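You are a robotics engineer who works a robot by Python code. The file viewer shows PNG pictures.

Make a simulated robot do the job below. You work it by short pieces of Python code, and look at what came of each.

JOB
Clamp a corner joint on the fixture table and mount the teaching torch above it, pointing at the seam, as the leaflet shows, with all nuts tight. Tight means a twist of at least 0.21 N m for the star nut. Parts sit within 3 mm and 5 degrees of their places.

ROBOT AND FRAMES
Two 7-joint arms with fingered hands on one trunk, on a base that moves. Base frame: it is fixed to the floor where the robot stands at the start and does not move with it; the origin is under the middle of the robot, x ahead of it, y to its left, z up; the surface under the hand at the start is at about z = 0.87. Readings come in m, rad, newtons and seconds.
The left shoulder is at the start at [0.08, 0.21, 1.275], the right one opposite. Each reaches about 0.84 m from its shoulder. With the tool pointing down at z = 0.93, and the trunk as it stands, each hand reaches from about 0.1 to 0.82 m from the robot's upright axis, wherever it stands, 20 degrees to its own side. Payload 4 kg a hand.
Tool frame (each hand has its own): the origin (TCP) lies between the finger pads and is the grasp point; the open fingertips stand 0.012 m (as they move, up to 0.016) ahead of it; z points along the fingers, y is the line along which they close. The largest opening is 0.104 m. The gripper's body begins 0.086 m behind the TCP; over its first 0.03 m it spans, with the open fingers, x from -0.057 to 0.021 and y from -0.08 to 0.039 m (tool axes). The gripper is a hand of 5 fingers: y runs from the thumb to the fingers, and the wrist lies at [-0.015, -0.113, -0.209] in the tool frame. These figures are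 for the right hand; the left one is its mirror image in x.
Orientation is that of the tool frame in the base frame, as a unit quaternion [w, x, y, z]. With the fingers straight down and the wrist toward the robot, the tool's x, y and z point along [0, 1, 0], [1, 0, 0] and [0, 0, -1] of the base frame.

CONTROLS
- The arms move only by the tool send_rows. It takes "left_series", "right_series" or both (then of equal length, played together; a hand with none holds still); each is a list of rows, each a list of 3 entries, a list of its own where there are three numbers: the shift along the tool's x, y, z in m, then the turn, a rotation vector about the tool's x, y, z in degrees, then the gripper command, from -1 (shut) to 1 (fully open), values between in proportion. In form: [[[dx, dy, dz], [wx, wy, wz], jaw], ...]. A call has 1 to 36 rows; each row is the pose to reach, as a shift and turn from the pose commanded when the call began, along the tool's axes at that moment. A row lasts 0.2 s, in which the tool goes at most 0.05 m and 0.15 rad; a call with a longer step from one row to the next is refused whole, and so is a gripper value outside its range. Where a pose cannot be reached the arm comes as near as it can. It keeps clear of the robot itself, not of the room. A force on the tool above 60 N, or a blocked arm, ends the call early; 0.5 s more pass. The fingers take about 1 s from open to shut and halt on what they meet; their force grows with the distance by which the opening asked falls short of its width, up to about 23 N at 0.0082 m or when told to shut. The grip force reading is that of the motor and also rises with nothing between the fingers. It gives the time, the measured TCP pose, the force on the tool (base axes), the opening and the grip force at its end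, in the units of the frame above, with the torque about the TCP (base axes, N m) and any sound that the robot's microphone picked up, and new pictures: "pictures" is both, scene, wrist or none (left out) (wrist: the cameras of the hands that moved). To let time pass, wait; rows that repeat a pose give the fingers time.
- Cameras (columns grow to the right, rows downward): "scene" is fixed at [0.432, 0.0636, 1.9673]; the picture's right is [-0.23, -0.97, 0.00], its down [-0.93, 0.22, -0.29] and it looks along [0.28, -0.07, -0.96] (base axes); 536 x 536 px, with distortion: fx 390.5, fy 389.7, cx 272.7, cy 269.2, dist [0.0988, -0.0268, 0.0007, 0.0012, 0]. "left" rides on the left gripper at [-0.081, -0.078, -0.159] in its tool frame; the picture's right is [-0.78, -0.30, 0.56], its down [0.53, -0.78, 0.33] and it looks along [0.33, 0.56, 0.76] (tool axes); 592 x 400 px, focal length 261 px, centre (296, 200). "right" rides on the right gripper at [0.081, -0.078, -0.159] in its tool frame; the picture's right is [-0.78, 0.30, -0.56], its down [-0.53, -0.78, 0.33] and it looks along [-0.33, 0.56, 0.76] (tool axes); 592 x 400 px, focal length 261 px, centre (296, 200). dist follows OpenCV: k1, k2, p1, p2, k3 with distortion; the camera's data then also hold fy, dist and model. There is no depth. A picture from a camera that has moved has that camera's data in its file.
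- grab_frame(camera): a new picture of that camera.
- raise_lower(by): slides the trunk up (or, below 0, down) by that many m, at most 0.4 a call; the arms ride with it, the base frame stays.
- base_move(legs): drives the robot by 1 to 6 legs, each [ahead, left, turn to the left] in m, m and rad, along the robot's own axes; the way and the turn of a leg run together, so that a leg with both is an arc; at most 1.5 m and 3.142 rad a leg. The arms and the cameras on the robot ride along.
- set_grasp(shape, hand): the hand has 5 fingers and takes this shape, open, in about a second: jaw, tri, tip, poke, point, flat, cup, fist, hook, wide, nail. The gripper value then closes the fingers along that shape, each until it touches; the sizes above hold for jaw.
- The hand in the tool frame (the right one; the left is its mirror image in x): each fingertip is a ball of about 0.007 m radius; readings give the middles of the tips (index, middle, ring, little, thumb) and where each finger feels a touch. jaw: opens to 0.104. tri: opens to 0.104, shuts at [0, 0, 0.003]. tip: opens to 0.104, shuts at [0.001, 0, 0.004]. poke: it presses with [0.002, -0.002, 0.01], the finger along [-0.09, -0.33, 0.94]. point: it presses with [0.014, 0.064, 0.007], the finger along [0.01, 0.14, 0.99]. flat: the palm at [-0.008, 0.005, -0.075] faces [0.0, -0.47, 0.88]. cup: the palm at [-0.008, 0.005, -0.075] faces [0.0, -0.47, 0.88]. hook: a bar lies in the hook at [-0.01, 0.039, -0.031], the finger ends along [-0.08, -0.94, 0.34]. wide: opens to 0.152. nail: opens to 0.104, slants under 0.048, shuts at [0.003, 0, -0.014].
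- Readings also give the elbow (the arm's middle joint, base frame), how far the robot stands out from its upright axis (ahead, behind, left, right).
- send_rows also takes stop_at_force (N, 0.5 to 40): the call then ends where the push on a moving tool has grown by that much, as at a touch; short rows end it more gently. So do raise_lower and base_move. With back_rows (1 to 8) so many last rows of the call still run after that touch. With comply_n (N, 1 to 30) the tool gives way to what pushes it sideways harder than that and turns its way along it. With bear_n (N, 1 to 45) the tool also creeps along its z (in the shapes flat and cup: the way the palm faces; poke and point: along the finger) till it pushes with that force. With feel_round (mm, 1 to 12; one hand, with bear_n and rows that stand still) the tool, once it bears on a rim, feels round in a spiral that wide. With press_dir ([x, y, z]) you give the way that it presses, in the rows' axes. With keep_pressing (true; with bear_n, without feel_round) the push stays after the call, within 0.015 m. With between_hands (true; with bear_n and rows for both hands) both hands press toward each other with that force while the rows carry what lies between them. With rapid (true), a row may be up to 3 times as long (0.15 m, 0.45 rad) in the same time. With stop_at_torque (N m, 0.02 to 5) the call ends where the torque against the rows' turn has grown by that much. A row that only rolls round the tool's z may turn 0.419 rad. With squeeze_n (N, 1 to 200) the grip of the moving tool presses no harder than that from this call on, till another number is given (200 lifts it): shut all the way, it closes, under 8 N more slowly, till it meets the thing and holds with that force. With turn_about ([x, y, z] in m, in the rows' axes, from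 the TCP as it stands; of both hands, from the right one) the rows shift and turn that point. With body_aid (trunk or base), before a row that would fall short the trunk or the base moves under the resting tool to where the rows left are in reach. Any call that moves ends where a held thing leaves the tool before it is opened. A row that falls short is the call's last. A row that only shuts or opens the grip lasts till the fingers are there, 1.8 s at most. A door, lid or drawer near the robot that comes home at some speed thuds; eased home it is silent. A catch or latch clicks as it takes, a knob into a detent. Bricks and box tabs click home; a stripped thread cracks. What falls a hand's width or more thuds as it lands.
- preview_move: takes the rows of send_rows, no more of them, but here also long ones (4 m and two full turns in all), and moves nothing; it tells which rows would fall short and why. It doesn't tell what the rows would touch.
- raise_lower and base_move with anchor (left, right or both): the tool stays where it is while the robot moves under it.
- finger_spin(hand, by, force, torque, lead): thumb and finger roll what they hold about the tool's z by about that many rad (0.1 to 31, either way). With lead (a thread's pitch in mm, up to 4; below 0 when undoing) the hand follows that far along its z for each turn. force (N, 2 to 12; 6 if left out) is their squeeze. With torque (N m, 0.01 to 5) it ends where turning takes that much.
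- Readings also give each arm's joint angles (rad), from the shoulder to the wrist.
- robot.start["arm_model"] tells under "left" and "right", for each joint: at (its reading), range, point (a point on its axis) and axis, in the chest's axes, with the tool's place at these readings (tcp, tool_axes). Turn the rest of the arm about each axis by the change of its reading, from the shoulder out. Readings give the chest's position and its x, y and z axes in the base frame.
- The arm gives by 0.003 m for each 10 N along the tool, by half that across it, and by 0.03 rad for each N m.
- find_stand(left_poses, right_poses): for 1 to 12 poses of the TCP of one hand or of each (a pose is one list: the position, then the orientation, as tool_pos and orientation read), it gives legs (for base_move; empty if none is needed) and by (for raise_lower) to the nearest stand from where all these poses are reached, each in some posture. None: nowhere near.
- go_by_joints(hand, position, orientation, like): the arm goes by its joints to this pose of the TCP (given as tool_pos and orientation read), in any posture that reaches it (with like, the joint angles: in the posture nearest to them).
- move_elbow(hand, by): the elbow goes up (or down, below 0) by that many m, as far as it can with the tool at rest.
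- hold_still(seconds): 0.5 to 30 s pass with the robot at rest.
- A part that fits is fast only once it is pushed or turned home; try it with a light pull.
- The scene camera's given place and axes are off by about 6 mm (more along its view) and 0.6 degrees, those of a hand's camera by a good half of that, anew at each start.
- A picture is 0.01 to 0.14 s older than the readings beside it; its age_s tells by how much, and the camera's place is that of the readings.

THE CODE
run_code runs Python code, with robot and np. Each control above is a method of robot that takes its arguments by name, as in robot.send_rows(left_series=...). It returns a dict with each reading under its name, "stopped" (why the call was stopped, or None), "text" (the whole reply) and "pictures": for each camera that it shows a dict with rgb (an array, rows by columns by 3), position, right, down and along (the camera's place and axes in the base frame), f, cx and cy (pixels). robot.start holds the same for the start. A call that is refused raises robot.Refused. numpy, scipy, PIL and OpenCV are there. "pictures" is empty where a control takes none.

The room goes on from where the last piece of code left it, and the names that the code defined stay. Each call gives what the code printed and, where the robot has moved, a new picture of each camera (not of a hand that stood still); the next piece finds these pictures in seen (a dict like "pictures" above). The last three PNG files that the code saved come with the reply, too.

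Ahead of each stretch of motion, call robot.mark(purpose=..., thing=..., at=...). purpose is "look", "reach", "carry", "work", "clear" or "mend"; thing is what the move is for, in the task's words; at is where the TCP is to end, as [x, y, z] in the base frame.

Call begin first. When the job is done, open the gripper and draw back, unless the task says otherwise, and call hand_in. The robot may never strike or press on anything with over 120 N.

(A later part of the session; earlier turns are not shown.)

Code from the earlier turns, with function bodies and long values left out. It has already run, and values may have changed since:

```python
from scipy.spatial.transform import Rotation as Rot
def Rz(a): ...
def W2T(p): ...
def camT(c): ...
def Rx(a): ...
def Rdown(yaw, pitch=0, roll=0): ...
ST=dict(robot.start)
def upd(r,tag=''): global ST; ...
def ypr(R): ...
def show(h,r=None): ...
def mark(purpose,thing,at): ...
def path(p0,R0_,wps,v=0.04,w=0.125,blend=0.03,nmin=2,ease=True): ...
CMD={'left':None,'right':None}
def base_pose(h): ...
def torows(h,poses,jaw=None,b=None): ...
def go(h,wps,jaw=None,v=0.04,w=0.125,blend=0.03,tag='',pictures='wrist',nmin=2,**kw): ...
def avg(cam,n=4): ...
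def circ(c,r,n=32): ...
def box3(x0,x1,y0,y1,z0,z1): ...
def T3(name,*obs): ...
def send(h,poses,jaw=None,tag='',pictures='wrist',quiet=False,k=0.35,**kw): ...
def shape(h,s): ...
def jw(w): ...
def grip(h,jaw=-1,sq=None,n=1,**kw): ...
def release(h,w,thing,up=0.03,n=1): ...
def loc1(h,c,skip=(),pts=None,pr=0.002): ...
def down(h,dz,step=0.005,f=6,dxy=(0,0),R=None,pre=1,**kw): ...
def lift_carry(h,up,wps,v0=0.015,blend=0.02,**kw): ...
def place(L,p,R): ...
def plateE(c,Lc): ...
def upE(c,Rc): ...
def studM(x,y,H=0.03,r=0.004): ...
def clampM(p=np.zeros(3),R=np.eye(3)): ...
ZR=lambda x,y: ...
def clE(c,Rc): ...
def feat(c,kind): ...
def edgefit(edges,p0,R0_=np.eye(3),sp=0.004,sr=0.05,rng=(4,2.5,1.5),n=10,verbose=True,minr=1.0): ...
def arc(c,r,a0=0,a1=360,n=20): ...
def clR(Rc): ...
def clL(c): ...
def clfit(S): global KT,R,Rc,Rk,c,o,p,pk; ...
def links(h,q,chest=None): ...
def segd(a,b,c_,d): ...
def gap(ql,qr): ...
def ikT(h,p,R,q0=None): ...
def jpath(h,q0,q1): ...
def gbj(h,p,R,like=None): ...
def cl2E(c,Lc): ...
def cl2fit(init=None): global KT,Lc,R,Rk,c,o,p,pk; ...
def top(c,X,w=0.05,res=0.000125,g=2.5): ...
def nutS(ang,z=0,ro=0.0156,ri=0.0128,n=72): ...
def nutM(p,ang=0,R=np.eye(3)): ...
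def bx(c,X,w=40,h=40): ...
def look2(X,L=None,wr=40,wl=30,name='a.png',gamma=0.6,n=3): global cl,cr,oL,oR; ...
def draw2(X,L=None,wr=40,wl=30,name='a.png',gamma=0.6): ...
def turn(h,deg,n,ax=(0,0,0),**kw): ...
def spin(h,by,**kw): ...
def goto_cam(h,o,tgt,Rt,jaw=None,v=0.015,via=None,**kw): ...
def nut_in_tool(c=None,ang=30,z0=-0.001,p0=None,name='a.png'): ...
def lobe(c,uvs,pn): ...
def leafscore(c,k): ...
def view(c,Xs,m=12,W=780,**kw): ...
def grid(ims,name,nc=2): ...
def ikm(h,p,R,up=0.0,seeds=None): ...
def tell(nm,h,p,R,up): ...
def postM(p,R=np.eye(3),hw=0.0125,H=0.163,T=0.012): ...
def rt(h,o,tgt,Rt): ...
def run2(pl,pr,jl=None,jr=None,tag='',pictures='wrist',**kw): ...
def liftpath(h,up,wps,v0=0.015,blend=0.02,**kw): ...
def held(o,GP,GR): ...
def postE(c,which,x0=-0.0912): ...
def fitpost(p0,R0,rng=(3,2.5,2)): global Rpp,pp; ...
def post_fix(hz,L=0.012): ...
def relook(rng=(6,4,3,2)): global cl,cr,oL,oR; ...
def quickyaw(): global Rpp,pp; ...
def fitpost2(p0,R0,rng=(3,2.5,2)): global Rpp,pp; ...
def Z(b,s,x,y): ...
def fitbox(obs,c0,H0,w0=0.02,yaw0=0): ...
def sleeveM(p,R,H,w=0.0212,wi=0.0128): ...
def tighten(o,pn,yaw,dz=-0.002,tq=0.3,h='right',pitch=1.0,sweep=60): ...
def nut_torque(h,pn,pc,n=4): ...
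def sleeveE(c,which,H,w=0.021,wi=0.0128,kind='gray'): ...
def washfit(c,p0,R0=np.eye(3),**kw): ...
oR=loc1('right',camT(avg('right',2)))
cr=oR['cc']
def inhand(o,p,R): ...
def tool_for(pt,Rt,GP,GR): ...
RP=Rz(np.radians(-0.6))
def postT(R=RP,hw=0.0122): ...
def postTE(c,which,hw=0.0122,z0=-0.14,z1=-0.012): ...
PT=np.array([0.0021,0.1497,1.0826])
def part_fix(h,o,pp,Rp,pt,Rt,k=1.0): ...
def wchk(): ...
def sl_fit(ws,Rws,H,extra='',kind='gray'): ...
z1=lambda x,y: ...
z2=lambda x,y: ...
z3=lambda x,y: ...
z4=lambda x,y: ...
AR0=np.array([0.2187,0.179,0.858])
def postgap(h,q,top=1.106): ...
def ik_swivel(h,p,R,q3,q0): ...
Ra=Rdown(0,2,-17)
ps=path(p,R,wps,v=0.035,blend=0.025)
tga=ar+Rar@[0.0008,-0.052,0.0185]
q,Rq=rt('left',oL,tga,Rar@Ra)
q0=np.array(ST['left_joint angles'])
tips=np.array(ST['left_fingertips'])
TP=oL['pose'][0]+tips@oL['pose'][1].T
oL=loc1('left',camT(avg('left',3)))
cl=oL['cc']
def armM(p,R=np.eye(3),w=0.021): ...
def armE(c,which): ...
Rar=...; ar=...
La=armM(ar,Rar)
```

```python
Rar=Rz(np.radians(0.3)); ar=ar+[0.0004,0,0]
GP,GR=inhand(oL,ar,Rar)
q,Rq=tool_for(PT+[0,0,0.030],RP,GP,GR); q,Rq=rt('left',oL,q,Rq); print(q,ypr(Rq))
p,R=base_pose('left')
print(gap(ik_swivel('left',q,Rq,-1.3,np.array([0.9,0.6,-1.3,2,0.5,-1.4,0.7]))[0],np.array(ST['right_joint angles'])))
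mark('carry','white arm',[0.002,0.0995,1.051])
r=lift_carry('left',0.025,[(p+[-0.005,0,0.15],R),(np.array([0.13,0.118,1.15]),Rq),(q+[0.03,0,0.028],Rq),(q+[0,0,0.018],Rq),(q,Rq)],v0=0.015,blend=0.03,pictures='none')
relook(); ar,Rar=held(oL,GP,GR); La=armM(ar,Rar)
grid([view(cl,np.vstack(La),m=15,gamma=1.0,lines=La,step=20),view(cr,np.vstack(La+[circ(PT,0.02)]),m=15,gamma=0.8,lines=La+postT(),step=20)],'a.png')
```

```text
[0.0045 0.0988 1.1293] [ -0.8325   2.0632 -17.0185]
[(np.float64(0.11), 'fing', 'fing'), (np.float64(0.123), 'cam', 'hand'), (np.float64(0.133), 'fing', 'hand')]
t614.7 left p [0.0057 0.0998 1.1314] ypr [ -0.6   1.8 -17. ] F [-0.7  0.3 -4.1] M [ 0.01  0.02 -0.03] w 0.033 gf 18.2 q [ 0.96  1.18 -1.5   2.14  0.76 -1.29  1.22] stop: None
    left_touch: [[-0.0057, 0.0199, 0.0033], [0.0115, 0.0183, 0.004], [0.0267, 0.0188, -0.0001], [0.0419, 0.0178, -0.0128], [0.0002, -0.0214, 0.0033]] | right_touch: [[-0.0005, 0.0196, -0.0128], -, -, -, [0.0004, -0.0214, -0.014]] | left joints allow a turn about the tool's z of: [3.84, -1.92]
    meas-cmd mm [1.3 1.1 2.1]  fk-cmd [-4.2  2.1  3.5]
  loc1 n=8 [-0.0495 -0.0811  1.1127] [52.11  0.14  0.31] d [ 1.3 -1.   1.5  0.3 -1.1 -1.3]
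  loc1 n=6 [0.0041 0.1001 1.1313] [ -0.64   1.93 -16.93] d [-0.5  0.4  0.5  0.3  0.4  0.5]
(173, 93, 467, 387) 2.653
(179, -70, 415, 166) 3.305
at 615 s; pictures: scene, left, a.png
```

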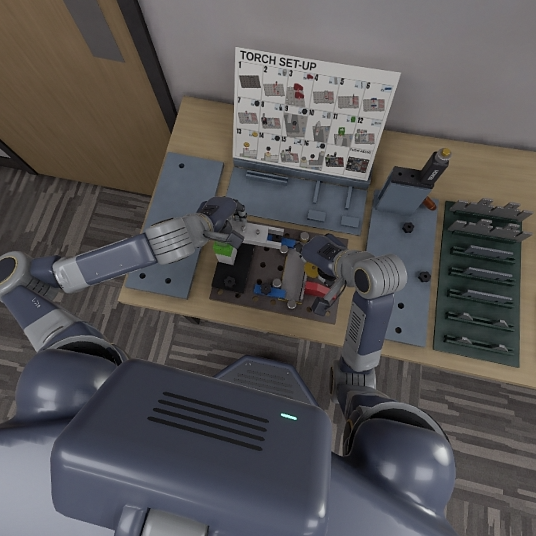

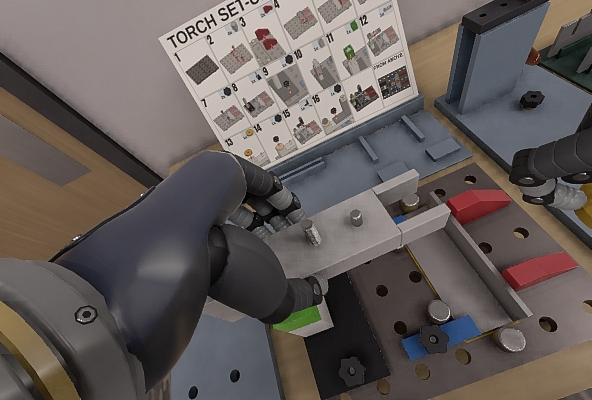

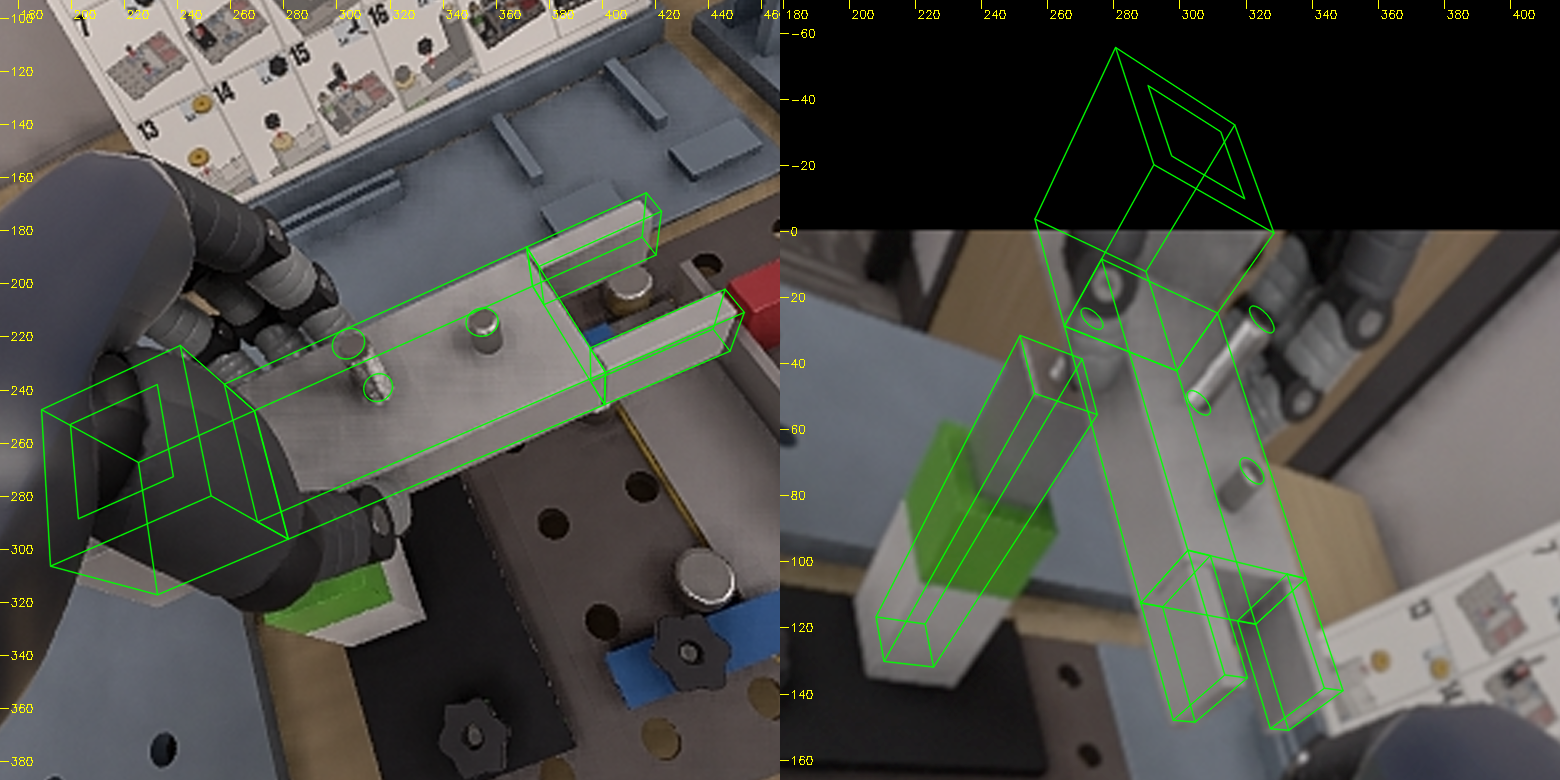

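```python
def armfit(ar,Rar,rng=(5,3,2)):
    s=0.021
    E=armE(cl,'b+xf l-xf root p- e- e+ dow')+[(cl,'gray',[-s,-0.003,0],[-s,s,0]),(cl,'gray',[-s,s,0],[-s,s,0.022])]
    E+=[(cr,'gray',[-s,-0.15,0],[-s,-0.075,0]),(cr,'gray',[-s,-0.015,0],[-s,0.012,0]),(cr,'gray',[s,-0.11,0.022],[s,-0.075,0.022]),(cr,'gray',[s,-s,0.024],[s,-s,0.04])]+armE(cr,'root le- e- e+ dow')
    return edgefit(E,ar,Rar,sp=0.004,sr=0.04,rng=rng)
ar,Rar=armfit(ar,Rar); print('arm-post',np.round((ar-PT)*1000,1))
La=armM(ar,Rar)
grid([view(cl,np.vstack(La),m=15,gamma=1.0,lines=La,step=20),view(cr,np.vstack(La[12:]+[circ(PT,0.02)]),m=5,gamma=0.8,lines=La+postT(),step=20)],'a.png')
```

```text
edgefit [0.     0.151  1.1151] rot deg [1.99 2.37 1.6 ] sd [0.1 0.1 0.3] [0.1 0.3 0.1] res [(10, 0.1), (10, 0.0), (10, -0.2), (10, 0.7), (10, 0.6), (10, -0.1), (30, 0.4), (6, 0.1), (10, -0.0), (10, -0.0), (9, 0.6), (10, -0.8), (10, -0.1), (10, -0.1), (5, 1.1), (10, -0.0), (10, 0.4), (33, 0.7)]
arm-post [-2.1  1.3 32.5]
(172, 98, 465, 391) 2.662
(192, -52, 400, 156) 3.75
at 615 s; pictures: a.png
```

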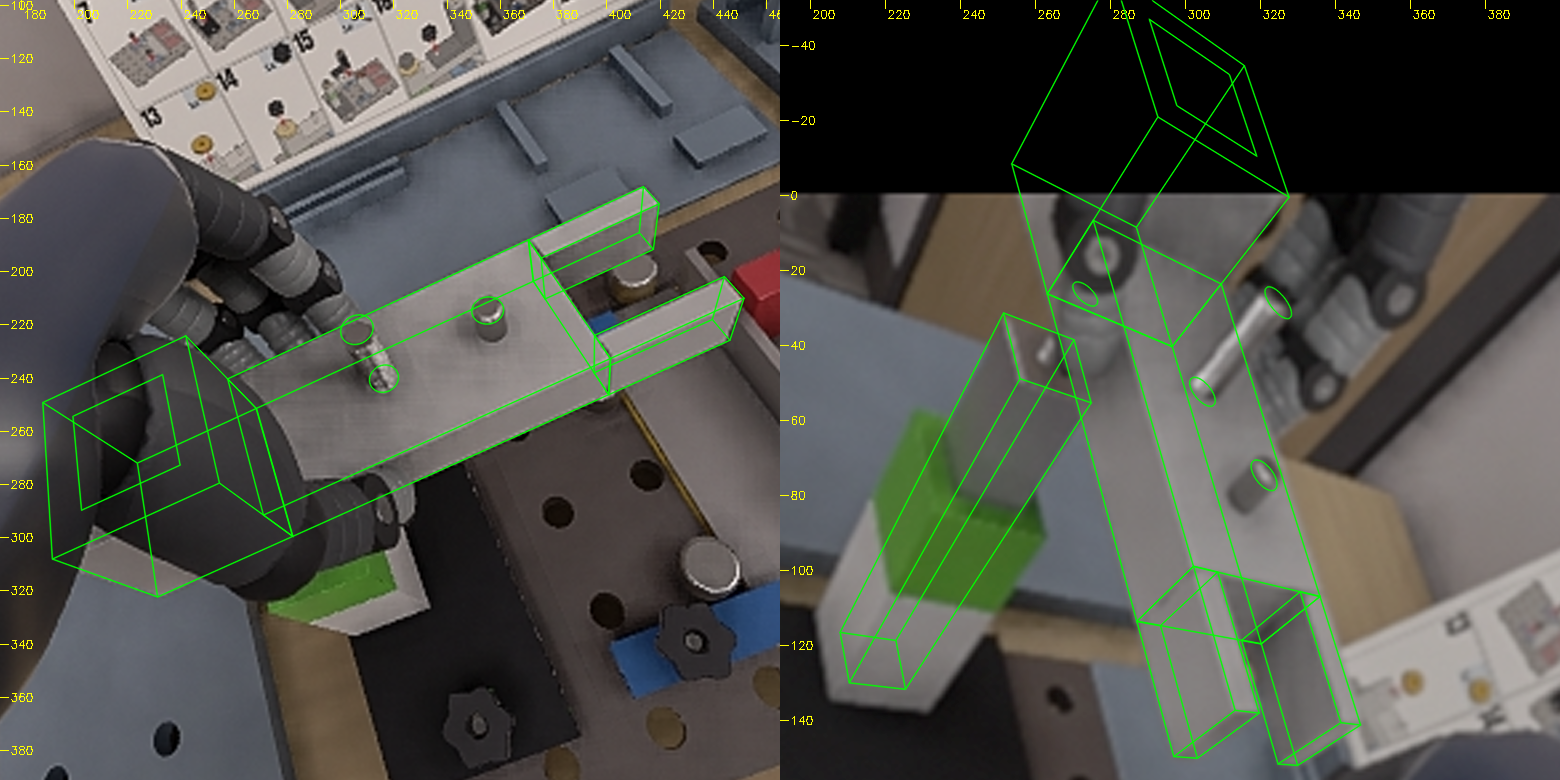

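```python
Rfix=Rot.from_rotvec(np.radians([2.0,1.4,1.6])).as_matrix()
q,Rq=part_fix('left',oL,ar+[0.0003,0,0],Rfix,PT+[0,0,0.0045],RP)
GP,GR=inhand(oL,ar,Rar)
r=go('left',[(q+[0,0,0.014],Rq),(q,Rq)],v=0.008,w=0.03,blend=0.005,pictures='none')
relook(); ar,Rar=held(oL,GP,GR)
ar,Rar=armfit(ar,Rar,rng=(4,3,2))
pt,Rt=edgefit(postTE(cr,'v-+',z0=-0.045)+sleeveE(cr,'',0)+[(cr,'green',[-0.021,0.021,-0.093],[-0.021,0.021,-0.05]),(cr,'green',[0.021,-0.021,-0.093],[0.021,-0.021,-0.06]),(cr,'green',[-0.021,-0.021,-0.0935],[0.021,-0.021,-0.0935])],PT,RP,sp=[0.001,0.0003,0.001],sr=0.001,rng=(2.5,2))
print('arm-post',np.round((ar-PT)*1000,1))
La=armM(ar,Rar)
grid([view(cl,np.vstack(La),m=15,gamma=1.0,lines=La,step=20),view(cr,np.vstack(La[12:]+[circ(PT,0.03)]),m=5,gamma=0.8,lines=La+postT(),step=20)],'a.png')
```

```text
t616.2 left p [0.0048 0.1003 1.1039] ypr [ -2.9   3.2 -19.2] F [-0.8  0.5 -4.6] M [-0.01  0.03  0.01] w 0.033 gf 18.3 q [ 1.05  1.1  -1.61  2.13  0.69 -1.16  1.14] stop: None
    left_touch: [[-0.0059, 0.0196, 0.0049], [0.0114, 0.0196, 0.0044], [0.0268, 0.0188, 0.0001], [0.0421, 0.0185, -0.0134], [0.0001, -0.0217, 0.0032]] | right_touch: [[0.0007, 0.02, -0.0134], -, -, -, [0.0019, -0.0206, -0.0137]] | left joints allow a turn about the tool's z of: [3.84, -1.92]
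    meas-cmd mm [0.4 1.9 0. ]  fk-cmd [-4.4  2.7  1.8]
  loc1 n=6 [-0.0498 -0.0811  1.1128] [52.14  0.14  0.31] d [ 1.4 -1.   1.4 -0.1 -0.8 -0.9]
  loc1 n=6 [0.0029 0.0995 1.1044] [ -2.88   3.25 -18.99] d [ 0.2 -0.1  1.  -0.2  0.1  0.2]
edgefit [0.0012 0.15   1.0876] rot deg [ 0.74  0.76 -0.6 ] sd [0.1 0.1 0.4] [0.2 0.3 0.1] res [(10, 0.1), (10, 0.1), (10, -0.1), (10, 0.5), (10, 0.4), (10, 0.2), (32, 0.4), (8, 0.6), (10, -0.1), (10, 0.3), (9, -0.4), (10, -0.5), (10, 0.1), (10, 0.1), (10, -0.7), (10, 0.5), (6, 0.7), (33, 0.7)]
edgefit [0.0031 0.1503 1.0834] rot deg [ 0.02  0.   -0.61] sd [0.4 0.7 0.9] [0.1 0.1 0.1] res [(10, -0.1), (10, -0.4), (10, 0.8), (10, 0.0)]
arm-post [-0.9  0.3  5. ]
(172, 98, 466, 392) 2.653
(187, -20, 377, 170) 4.105
at 616 s; pictures: scene, left, a.png
```

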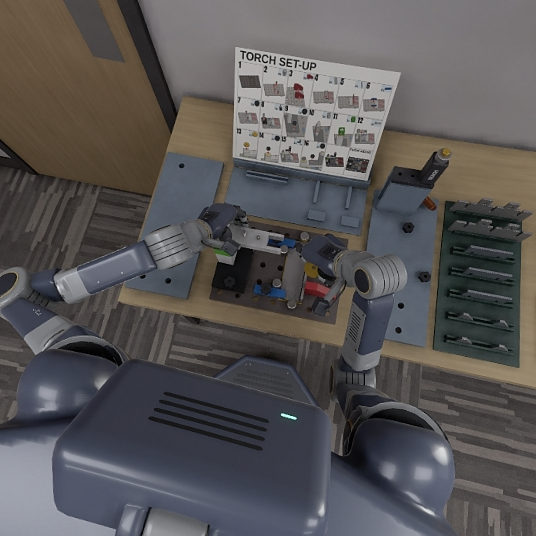

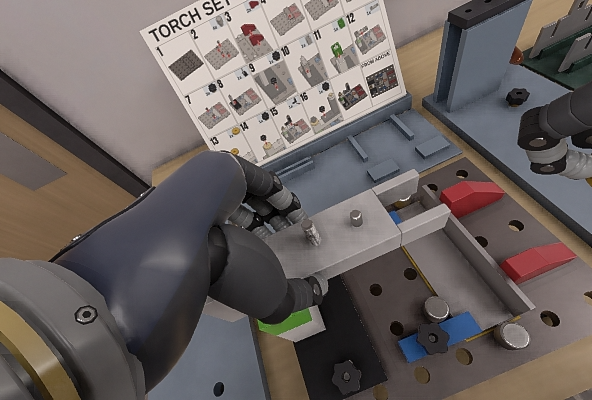

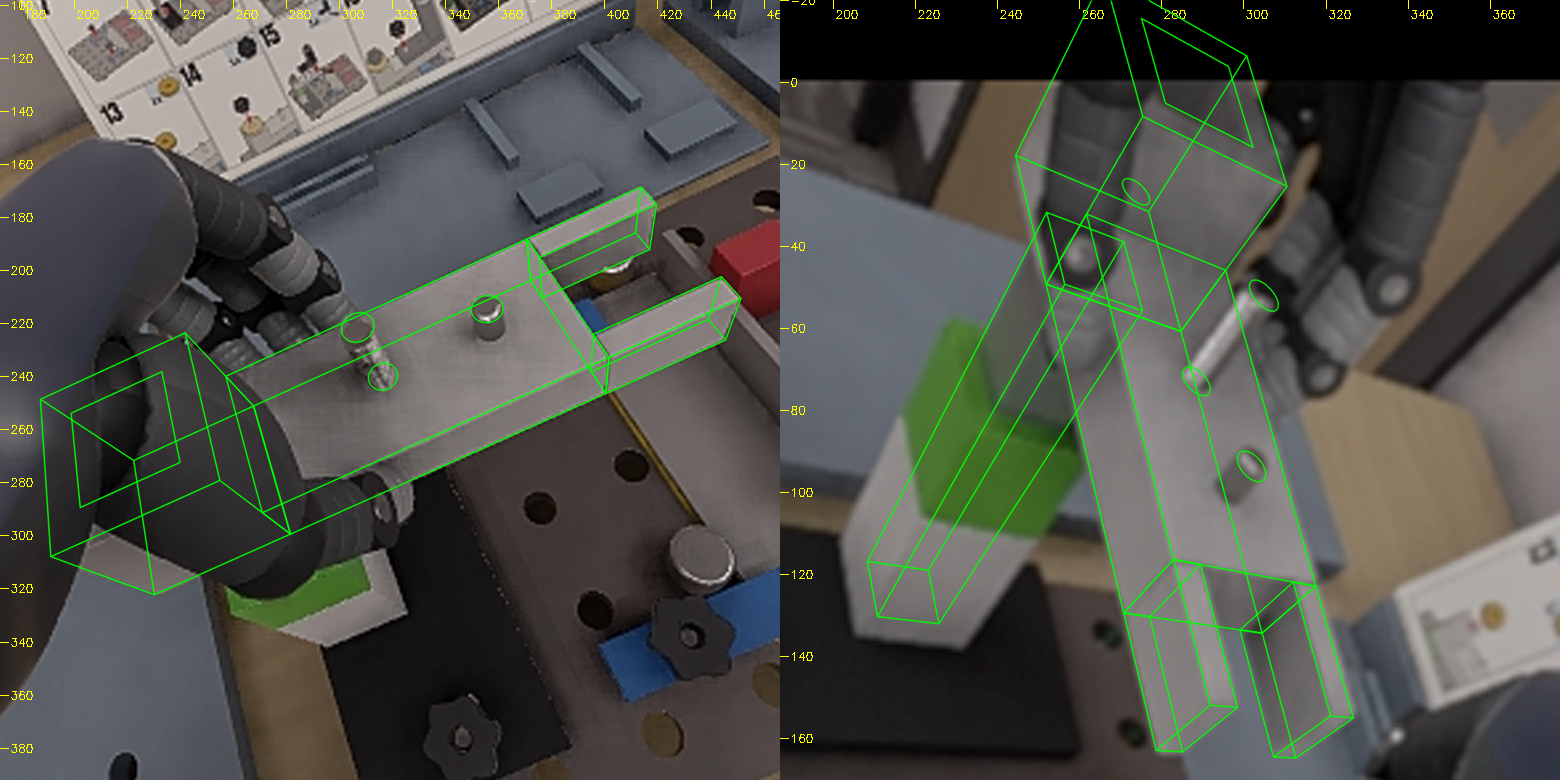

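```python
p,R=base_pose('left'); dz=ar[2]-1.0335
zs=[0.001,0.004,0.007,0.010,0.014,0.02,0.028,0.036,0.044,dz-0.004,dz-0.001,dz+0.002,dz+0.005]
Rq=Rx(np.radians(-0.4))@R
r=send('left',[(p+[0.0011,-0.0001,-z],Rq) for z in zs],stop_at_force=6,pictures='none')
relook(); ar,Rar=held(oL,GP,GR)
ar,Rar=armfit(ar,Rar,rng=(4,3,2)); print('arm-post',np.round((ar-PT)*1000,1))
La=armM(np.array([PT[0],PT[1],1.0335]),RP)
grid([view(cl,np.vstack(La),m=15,W=520,gamma=1.0,lines=La,step=20),view(cr,np.vstack(La+[circ(PT,0.03)]),W=520,m=5,gamma=0.8,lines=La,step=20),wchk()],'a.png',3)
```

```text
t619.9 left p [0.0047 0.0994 1.0524] ypr [ -2.8   3.1 -19.6] F [ 0.  -1.2 -2.7] M [ 0.01  0.04 -0.01] w 0.0329 gf 17.8 q [ 1.12  0.99 -1.77  2.05  0.55 -1.02  1.12] stop: stopped in row 13 (left hand): the force on the tool changed by as much as was asked; the commanded pose now lies on the row's line, as far along as the tool got
    left_touch: [[-0.0046, 0.0199, 0.0037], [0.0105, 0.0185, 0.0041], [0.0269, 0.0184, -0.0001], [0.0424, 0.0185, -0.013], [0.0003, -0.0217, 0.0032]] | right_touch: [[0.0001, 0.0205, -0.013], -, -, -, [0.0017, -0.0213, -0.0144]] | left joints allow a turn about the tool's z of: [0.524, -2.094] | stopped in row 13 (left hand): the force on the tool changed by as much as was asked; the commanded pose now lies on the row's line, as far along as the tool got
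    meas-cmd mm [-0.8  0.5  7.6]  fk-cmd [-3.9 -0.1  9.4]
  loc1 n=7 [-0.0497 -0.0811  1.1127] [52.14  0.14  0.31] d [ 1.4 -1.   1.5  0.1 -0.9 -0.8]
  loc1 n=5 [0.0043 0.0993 1.0521] [ -2.92   3.17 -19.56] d [-1.   1.6 -0.4  0.4  0.2 -0.2]
edgefit [0.0023 0.15   1.0354] rot deg [ 1.05  1.73 -0.52] sd [0.1 0.1 0.4] [0.2 0.3 0.1] res [(10, 0.1), (10, -0.0), (10, -0.2), (10, 0.7), (10, 0.6), (10, 0.2), (31, 0.4), (7, 1.0), (10, 0.1), (10, 0.5), (6, -0.2), (10, -0.3), (10, -0.9), (10, -0.0), (10, -0.7), (10, -0.2), (10, -0.6), (33, 0.3)]
arm-post [  0.2   0.3 -47.2]
(172, 99, 465, 392) 1.775
(175, 15, 348, 188) 3.006
at 620 s; pictures: scene, left, a.png
```

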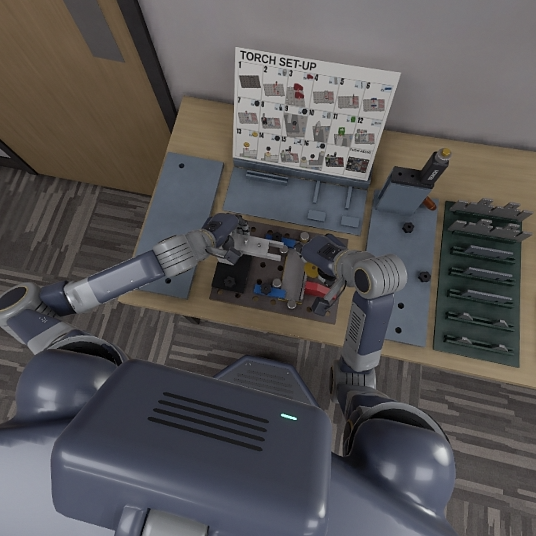

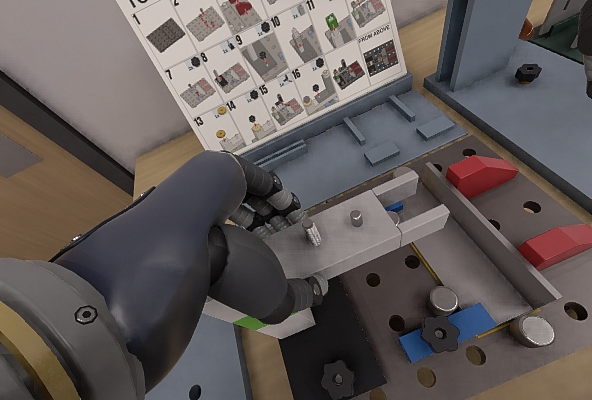

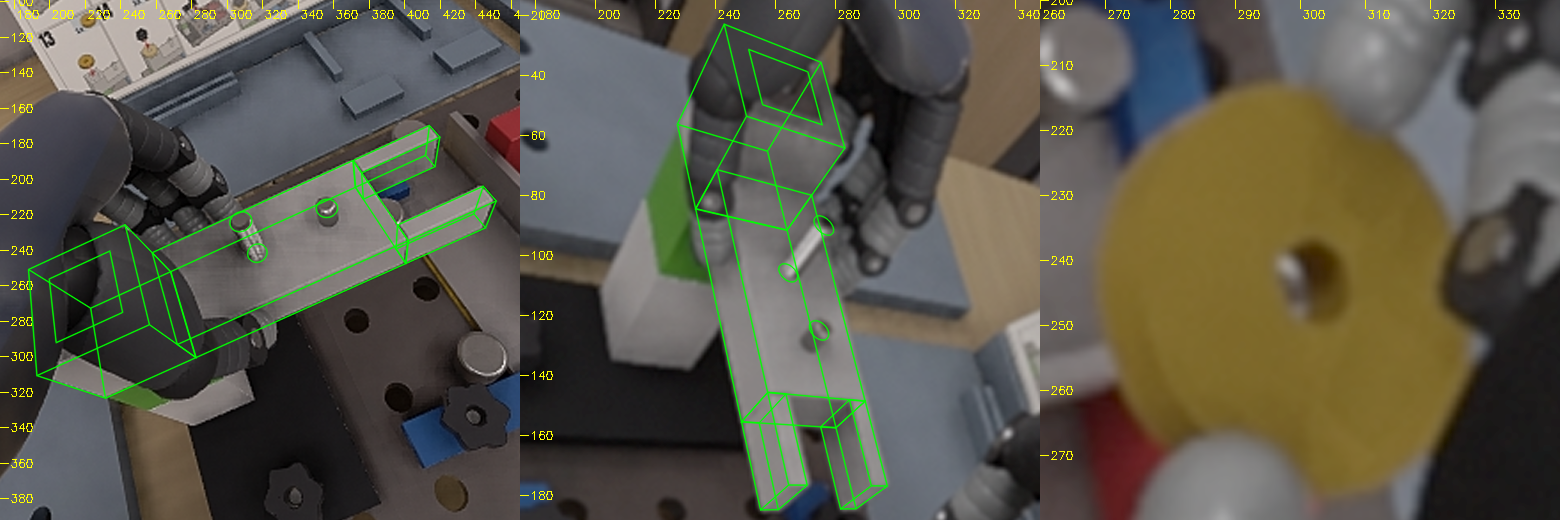

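```python
release('left',0.064,'white arm',up=0.08)
p,R=base_pose('left'); Rob=Rdown(-5,2,-42); pob=np.array([0.02,0.295,1.11])
pl=liftpath('left',0.03,[(p+[0,0.003,0.085],R),(np.array([0.01,0.2,1.145]),Rdown(-4,2,-30)),(pob,Rob)],v0=0.02,blend=0.025)
p,R=base_pose('right'); WOFF=np.array([0.0015,-0.0005,-0.0155])
tw=PT+[0,0,0.023+0.008+0.012]-R@WOFF; print(tw)
prr=path(p,R,[(np.array([-0.02,0.05,1.125]),R),(tw+[-0.002,-0.008,0.01],R),(tw,R)],v=0.03,blend=0.02)
pr=[(p,R)]*8+prr; print(len(pl),len(pr))
print(robot.preview_move(right_series=torows('right',prr))['text'].split('\n')[0])
ql=np.array(ST['left_joint angles']); qr=np.array(ST['right_joint angles']); n=max(len(pl),len(pr)); pl2=pl+[pl[-1]]*(n-len(pl))
g=[]
for a,b in zip(pl2,pr):
    ql=ik_swivel('left',*a,-1.5,ql)[0]; qr=ik_swivel('right',*b,-0.3,qr)[0]; g.append(gap(ql,qr)[0][0])
print(np.array(g))
```

```text
[0.0036 0.1492 1.1101]
12 19
every row is in reach
[0.109 0.111 0.112 0.11  0.11  0.128 0.163 0.199 0.227 0.241 0.241 0.223 0.197 0.17  0.143 0.116 0.09  0.072 0.067]
at 621 s; pictures: scene, left
```

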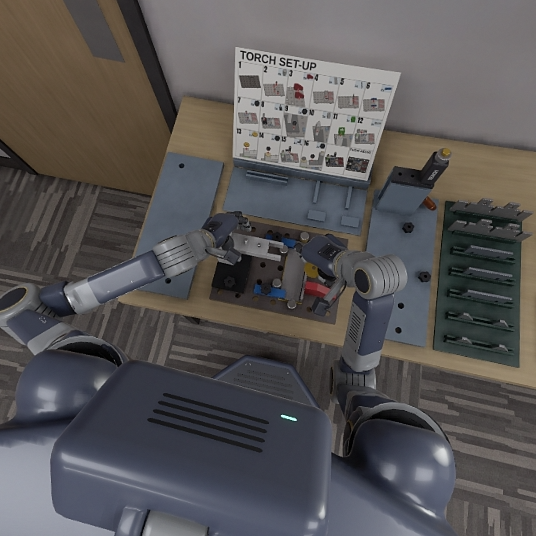

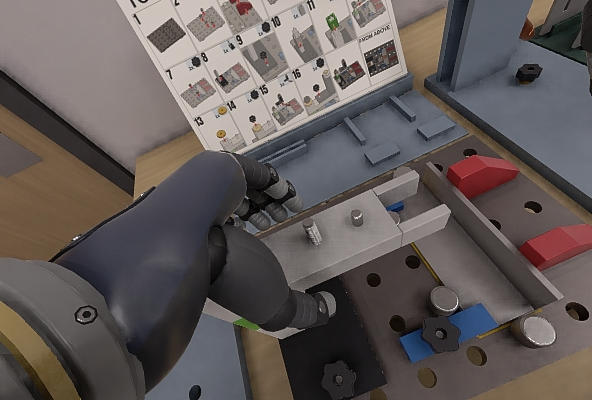

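```python
mark('carry','yellow washer',[PT[0],PT[1],1.076])
r=run2(pl,pr,padl=True,pictures='none')
relook(); pw=oR['pose'][0]+oR['pose'][1]@WOFF
Lq=[circ(pw,0.021),circ(pw,0.0043),circ(pw-[0,0,0.008],0.021),circ(PT+[0,0,0.023],0.004),circ(PT,0.004)]
La=armM(np.array([PT[0],PT[1],1.0335]),RP)
grid([view(cl,np.vstack(Lq),m=25,gamma=0.9,lines=Lq+La),view(cr,np.vstack(Lq),m=25,gamma=0.8,lines=Lq+La)],'a.png')
```

```text
t626.3 left p [0.0205 0.2931 1.1096] ypr [ -5.3   2.1 -42. ] F [0.1 0.3 1. ] M [ 0.01  0.   -0.02] w 0.0656 gf 0.0 q [ 1.56  1.   -1.4   1.61  1.76 -1.1  -0.02] stop: None
    right_touch: [[0.0002, 0.02, -0.0129], -, -, -, [0.0011, -0.0212, -0.0148]] | left joints allow a turn about the tool's z of: [1.745, -3.142] | right joints allow a turn about the tool's z of: [2.443, -1.92]
    meas-cmd mm [ 0.5 -1.9 -0.4]
t626.3 right p [0.0037 0.1477 1.1116] ypr [52.   0.1  0.2] F [-0.6 -0.5 -1.5] M [ 0.01 -0.    0.02] w 0.0359 gf 4.9 q [-0.51  0.74 -0.27  1.52  0.27 -1.58 -0.05] stop: None
    right_touch: [[0.0002, 0.02, -0.0129], -, -, -, [0.0011, -0.0212, -0.0148]] | left joints allow a turn about the tool's z of: [1.745, -3.142] | right joints allow a turn about the tool's z of: [2.443, -1.92]
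    meas-cmd mm [ 0.1 -1.5  1.5]
  loc1 n=3 [0.0036 0.1483 1.1087] [52.07  0.19  0.25] d [ 0.8 -0.4  1.6 -0.1 -0.6 -0.3]
  loc1 n=6 [0.0207 0.2937 1.1087] [ -5.25   2.18 -42.07] d [-1.1  1.1 -1.   0.3  1.7  0.6]
(415, 156, 524, 265) 7.156
(238, 186, 352, 300) 6.842
at 626 s; pictures: scene, right, left, a.png
```

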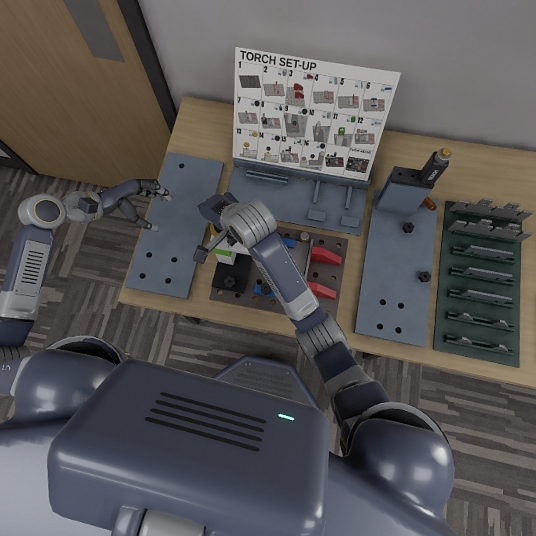

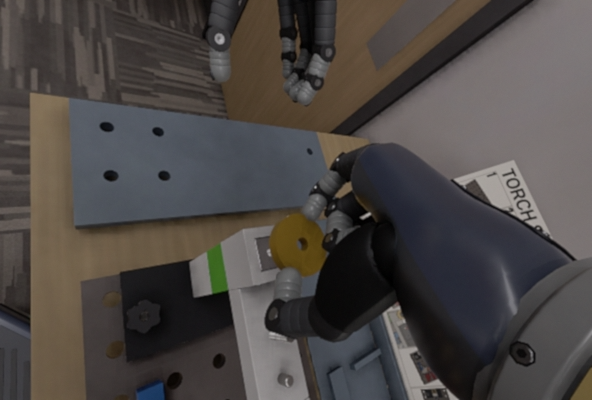

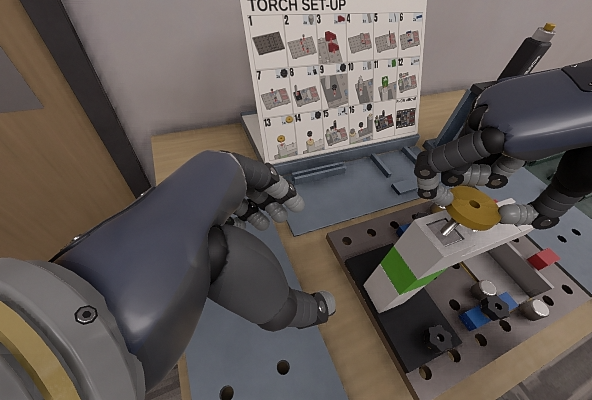

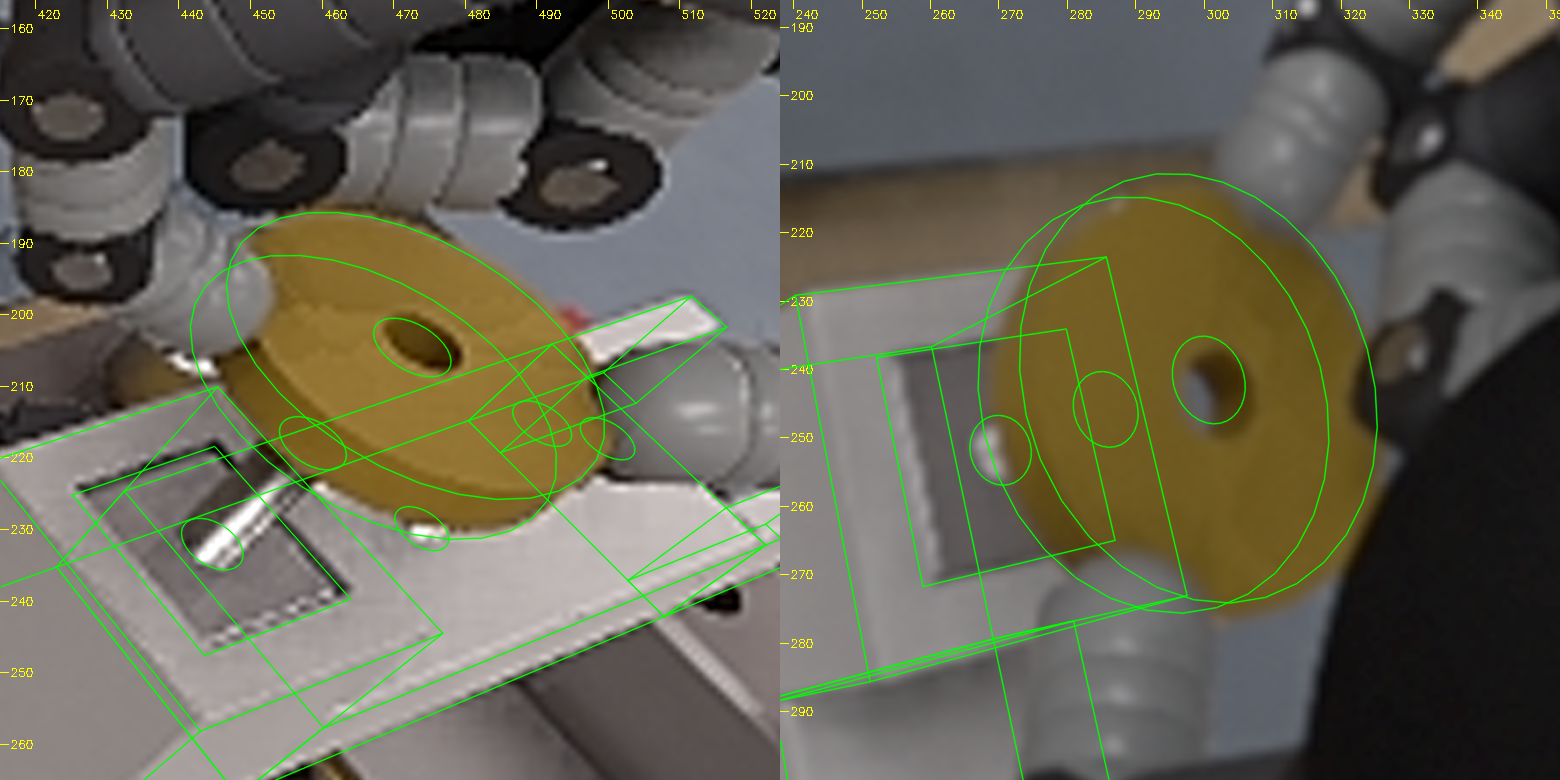

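```python
s=0.021
def topfit():
    E=[(cl,'gray',[-s,s,0],[s,s,0]),(cl,'gray',[s,s,0],[s,-0.01,0]),(cl,'gray',[-0.0125,0.0125,0],[0.0125,0.0125,0]),(cl,'gray',[0.0125,0.0125,0],[0.0125,-0.008,0]),(cl,'gray',[-s,s,0],[-s,s,-0.045]),(cl,'gray',[s,s,0],[s,s,-0.045]),
       (cr,'gray',[-s,s,0],[0.002,s,0]),(cr,'gray',[-0.0125,0.0125,0],[-0.003,0.0125,0]),(cr,'gray',[-0.0125,0.0125,0],[-0.0125,-0.0125,0]),(cr,'gray',[-s,s,-0.045],[-s,s,0])]
    return edgefit(E,PT+[0,0,0.0007],RP,sp=0.002,sr=0.005,rng=(2.5,2))
tp_,Rtp=topfit()
print(T3('stud base',(cl,(444.6,231.6)),(cr,(271.0,251.3))))
pw=T3('washer hole',(cl,(474.4,203.8)),(cr,(302.4,243.6)))
def wfit(pw,Rw=np.eye(3),rng=(3,2)):
    E=[(cl,'yellow',arc([0,0,0],0.021,-70,10,15),None),(cl,'yellow',arc([0,0,-0.008],0.021,85,200,20),None),(cl,'gray',circ([0,0,0],0.0043),None),
       (cr,'yellow',arc([0,0,0],0.021,70,105,10),None),(cr,'yellow',arc([0,0,-0.008],0.021,115,195,15),None),(cr,'yellow',arc([0,0,0],0.021,-100,-60,10),None),(cr,'gray',arc([0,0,0],0.0043,-110,70,12),None)]
    return edgefit(E,pw,Rw,sp=0.002,sr=[0.08,0.08,0.0001],rng=rng)
pw,Rw=wfit(pw); print('washer bottom - stud',np.round((pw+Rw@[0,0,-0.008]-tp_-[0,0,0.023])*1000,1))
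Lq=place([circ([0,0,0],0.021),circ([0,0,0],0.0043),circ([0,0,-0.008],0.021)],pw,Rw)+[circ(tp_+[0,0,0.023],0.004),circ(tp_,0.004)]
La=armM(tp_-[0,0,0.0485],Rtp)[:12]
grid([view(cl,np.vstack(Lq),m=25,gamma=0.9,lines=Lq+La),view(cr,np.vstack(Lq),m=25,gamma=0.8,lines=Lq+La)],'a.png')
```

```text
edgefit [0.0031 0.1498 1.0833] rot deg [-0.07  0.9  -0.59] sd [0.1 0.1 0.2] [0.2 0.4 0.2] res [(10, -0.0), (10, -0.4), (10, 0.1), (10, -0.1), (9, -0.1), (10, 0.3), (10, -0.2), (10, 0.3), (10, 0.6), (10, -0.0)]
stud base [0.0024 0.1499 1.0832] [[-0.0, -0.2], [-0.2, 0.0]]
[0.0024 0.1499 1.0832]
washer hole [0.0022 0.1471 1.1249] [[-0.0, -0.4], [-0.5, 0.0]]
edgefit [0.0025 0.1472 1.1246] rot deg [ 1.09  2.61 -0.  ] sd [0.1 0.1 0.1] [0.5 0.6 0. ] res [(15, 0.1), (20, -0.0), (33, 0.1), (10, 0.0), (13, 0.7), (10, 0.2), (12, -0.2)]
washer bottom - stud [-0.9 -2.4 10.3]
(414, 154, 525, 265) 7.027
(239, 188, 353, 302) 6.842
at 626 s; pictures: a.png
```

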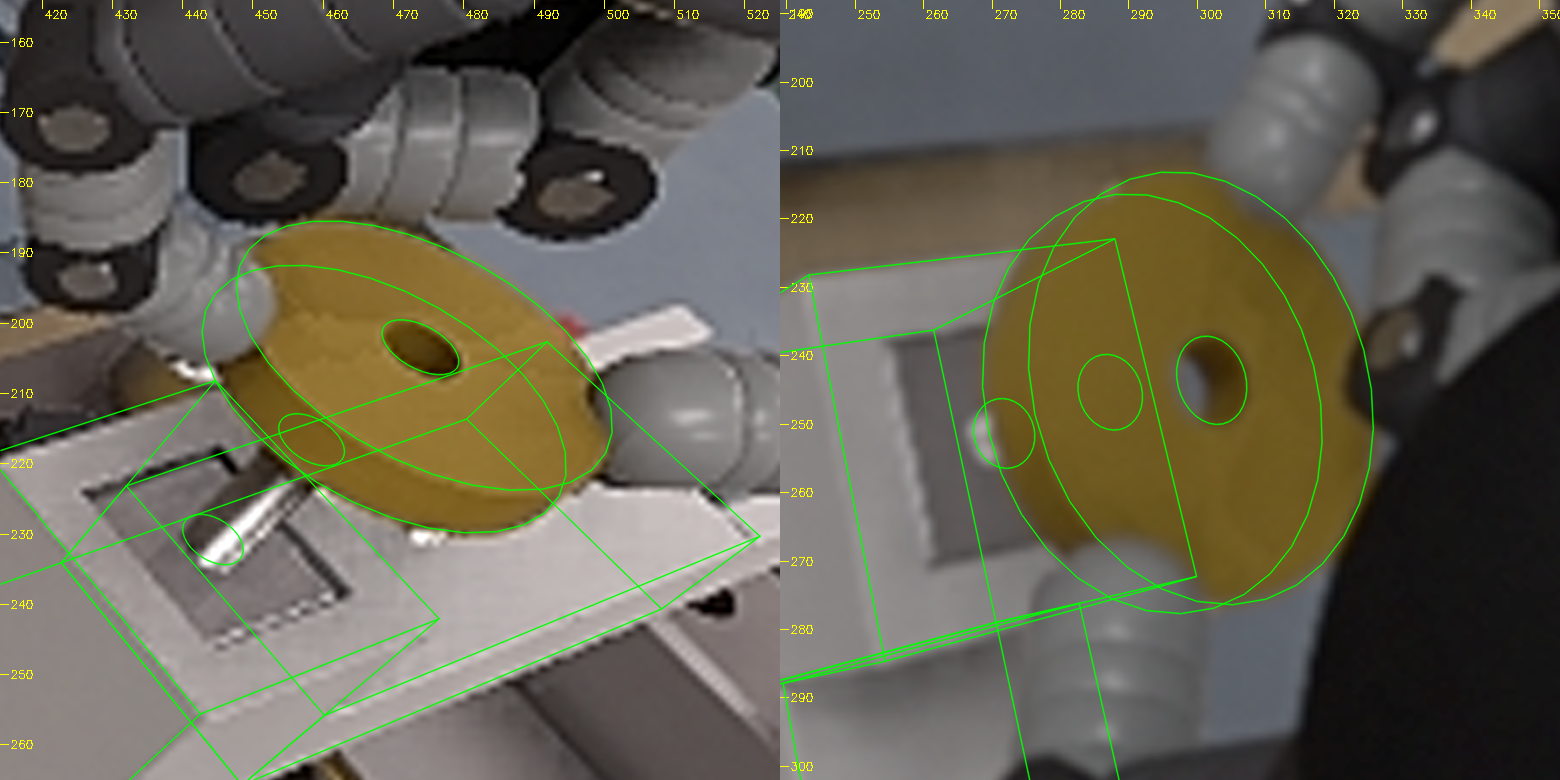

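```python
ST4=np.array([0.0026,0.1499,1.0833])
b_=pw+Rw@[0,0,-0.008]; d=ST4+[0,0,0.023+0.003]-b_; print(d)
p,R=base_pose('right'); z0=oR['pose'][0].copy()
r=go('right',[(p+d,R)],v=0.004,nmin=3,pictures='none')
relook(); pw=pw+oR['pose'][0]-z0; pw,Rw=wfit(pw,Rw); print('washer bottom - stud',np.round((pw+Rw@[0,0,-0.008]-ST4-[0,0,0.023])*1000,1))
Lq=place([circ([0,0,0],0.021),circ([0,0,0],0.0043),circ([0,0,-0.008],0.021)],pw,Rw)+[circ(ST4+[0,0,0.023],0.004),circ(ST4,0.004)]
grid([view(cl,np.vstack(Lq),m=25,gamma=0.9,lines=Lq+La),view(cr,np.vstack(Lq),m=25,gamma=0.8,lines=Lq+La)],'a.png')
```

```text
[ 0.0004  0.0026 -0.0073]
t627.6 right p [0.0026 0.1503 1.1046] ypr [52.   0.2  0.1] F [ 0.7 -0.2 -1.2] M [-0.03 -0.   -0.03] w 0.0359 gf 4.7 q [-0.52  0.72 -0.27  1.51  0.26 -1.56 -0.04] stop: None
    right_touch: [[-0.0002, 0.0207, -0.0129], -, -, -, [0.0022, -0.021, -0.0141]] | right joints allow a turn about the tool's z of: [2.443, -1.92]
    meas-cmd mm [-1.5 -0.9  1.3]  fk-cmd [-4.2  1.1  1.9]
  loc1 n=2 [0.003  0.1515 1.1021] [52.14  0.11  0.24] d [ 0.4 -0.6  1.   0.2 -0.6 -0.7]
  loc1 n=7 [0.0206 0.2938 1.1088] [ -5.25   2.19 -42.06] d [-1.1  1.1 -1.1  0.3  1.8  0.5]
edgefit [0.0018 0.1503 1.1182] rot deg [1.4  1.77 0.01] sd [0.1 0.1 0.1] [0.6 0.6 0. ] res [(15, -0.0), (20, -0.0), (33, 0.0), (10, 0.1), (13, 0.6), (10, 0.3), (12, -0.1)]
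washer bottom - stud [-1.   0.6  4. ]
(411, 160, 517, 266) 7.358
(239, 187, 353, 301) 6.842
at 628 s; pictures: scene, right, a.png
```

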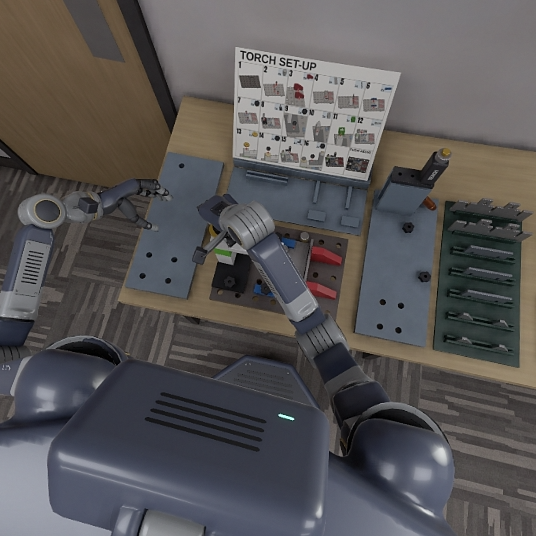

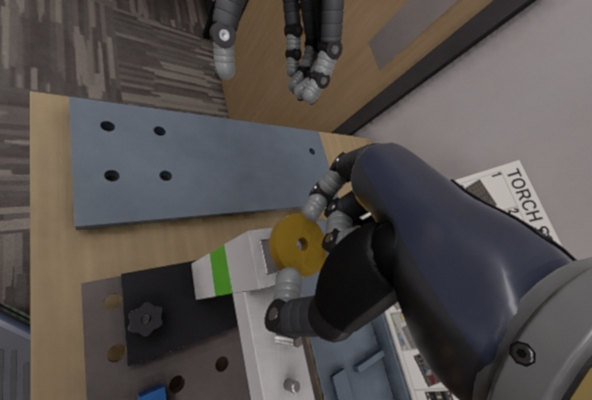

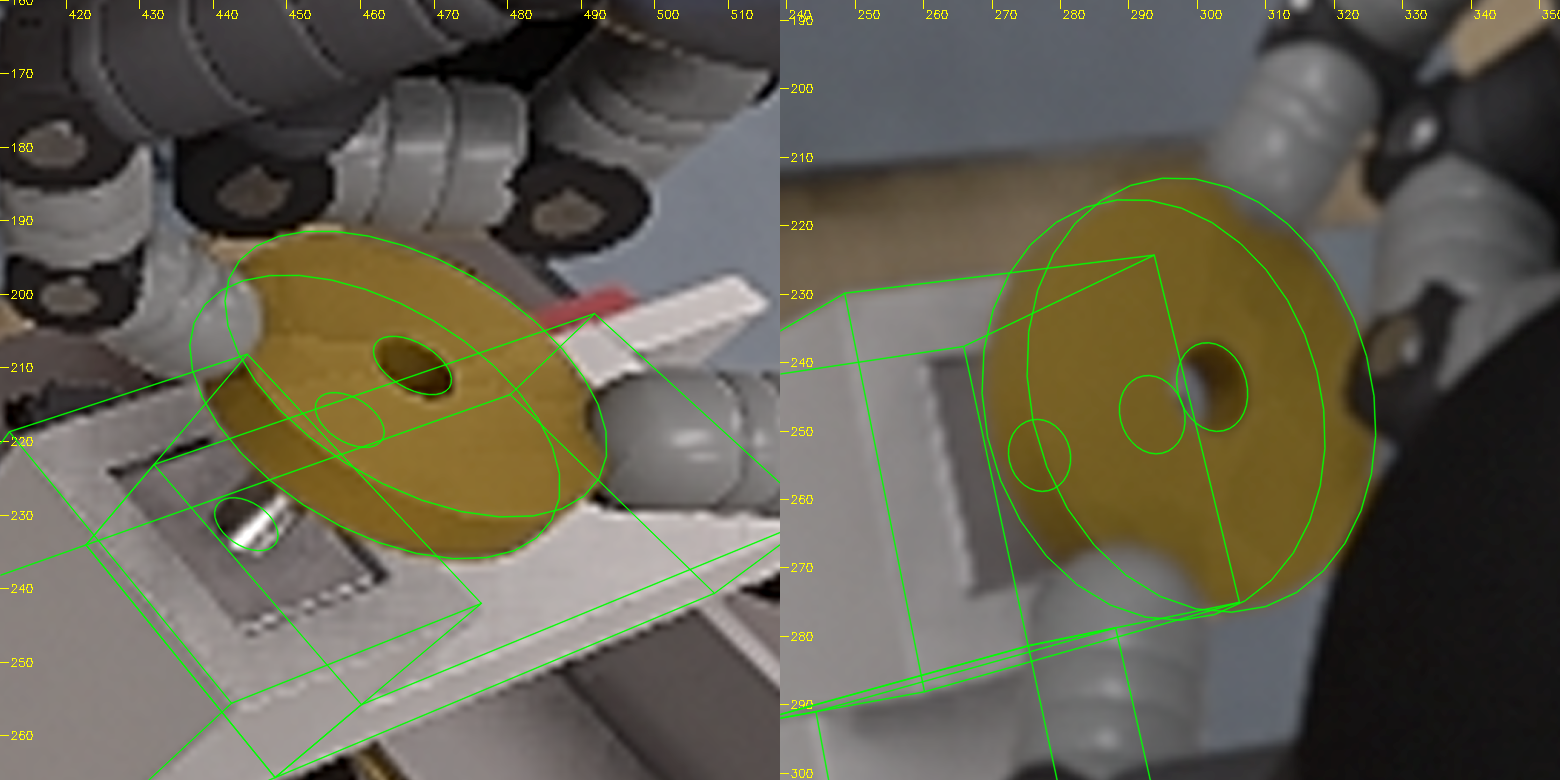

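```python
p,R=base_pose('right'); z0=oR['pose'][0].copy()
zs=[0.001,0.003,0.005,0.007,0.01,0.014,0.018,0.022,0.025,0.027,0.029,0.031]
r=send('right',[(p+[0.0008,-0.0005,-z],R) for z in zs],stop_at_force=2.5,pictures='none')
relook(); pw=pw+oR['pose'][0]-z0; print(pw-ST4)
Lq=place([circ([0,0,0],0.021),circ([0,0,0],0.0043),circ([0,0,-0.008],0.021)],ST4+[0,0,0.008],np.eye(3))+[circ(ST4+[0,0,0.023],0.004)]
grid([view(cl,np.vstack(Lq),m=25,gamma=0.9,lines=Lq),view(cr,np.vstack(Lq),m=25,gamma=0.8,lines=Lq)],'a.png')
```

```text
t630.6 right p [0.005  0.1485 1.0757] ypr [52.   0.1  0.2] F [0.1 0.4 0.7] M [-0.   -0.01  0.03] w 0.0361 gf 4.9 q [-0.51  0.67 -0.28  1.49  0.25 -1.48 -0.06] stop: stopped in row 12 (right hand): the force on the tool changed by as much as was asked; the commanded pose now lies on the row's line, as far along as the tool got
    right_touch: [[0.0003, 0.0194, -0.0124], -, -, -, [0.0019, -0.0211, -0.0149]] | right joints allow a turn about the tool's z of: [2.443, -1.92] | stopped in row 12 (right hand): the force on the tool changed by as much as was asked; the commanded pose now lies on the row's line, as far along as the tool got
    meas-cmd mm [ 0.6 -1.9  2.9]  fk-cmd [-1.7  0.7  5.2]
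  loc1 n=2 [0.0051 0.1506 1.0739] [52.09  0.17  0.29] d [-0.1 -0.2  0.8  0.2 -0.3 -0.5]
  loc1 n=7 [0.0208 0.2936 1.1085] [ -5.25   2.17 -42.08] d [-1.1  1.2 -0.9  0.3  1.7  0.7]
[ 0.0013 -0.0004  0.0067]
(397, 179, 497, 279) 7.8
(239, 187, 354, 302) 6.783
at 631 s; pictures: scene, right, a.png
```

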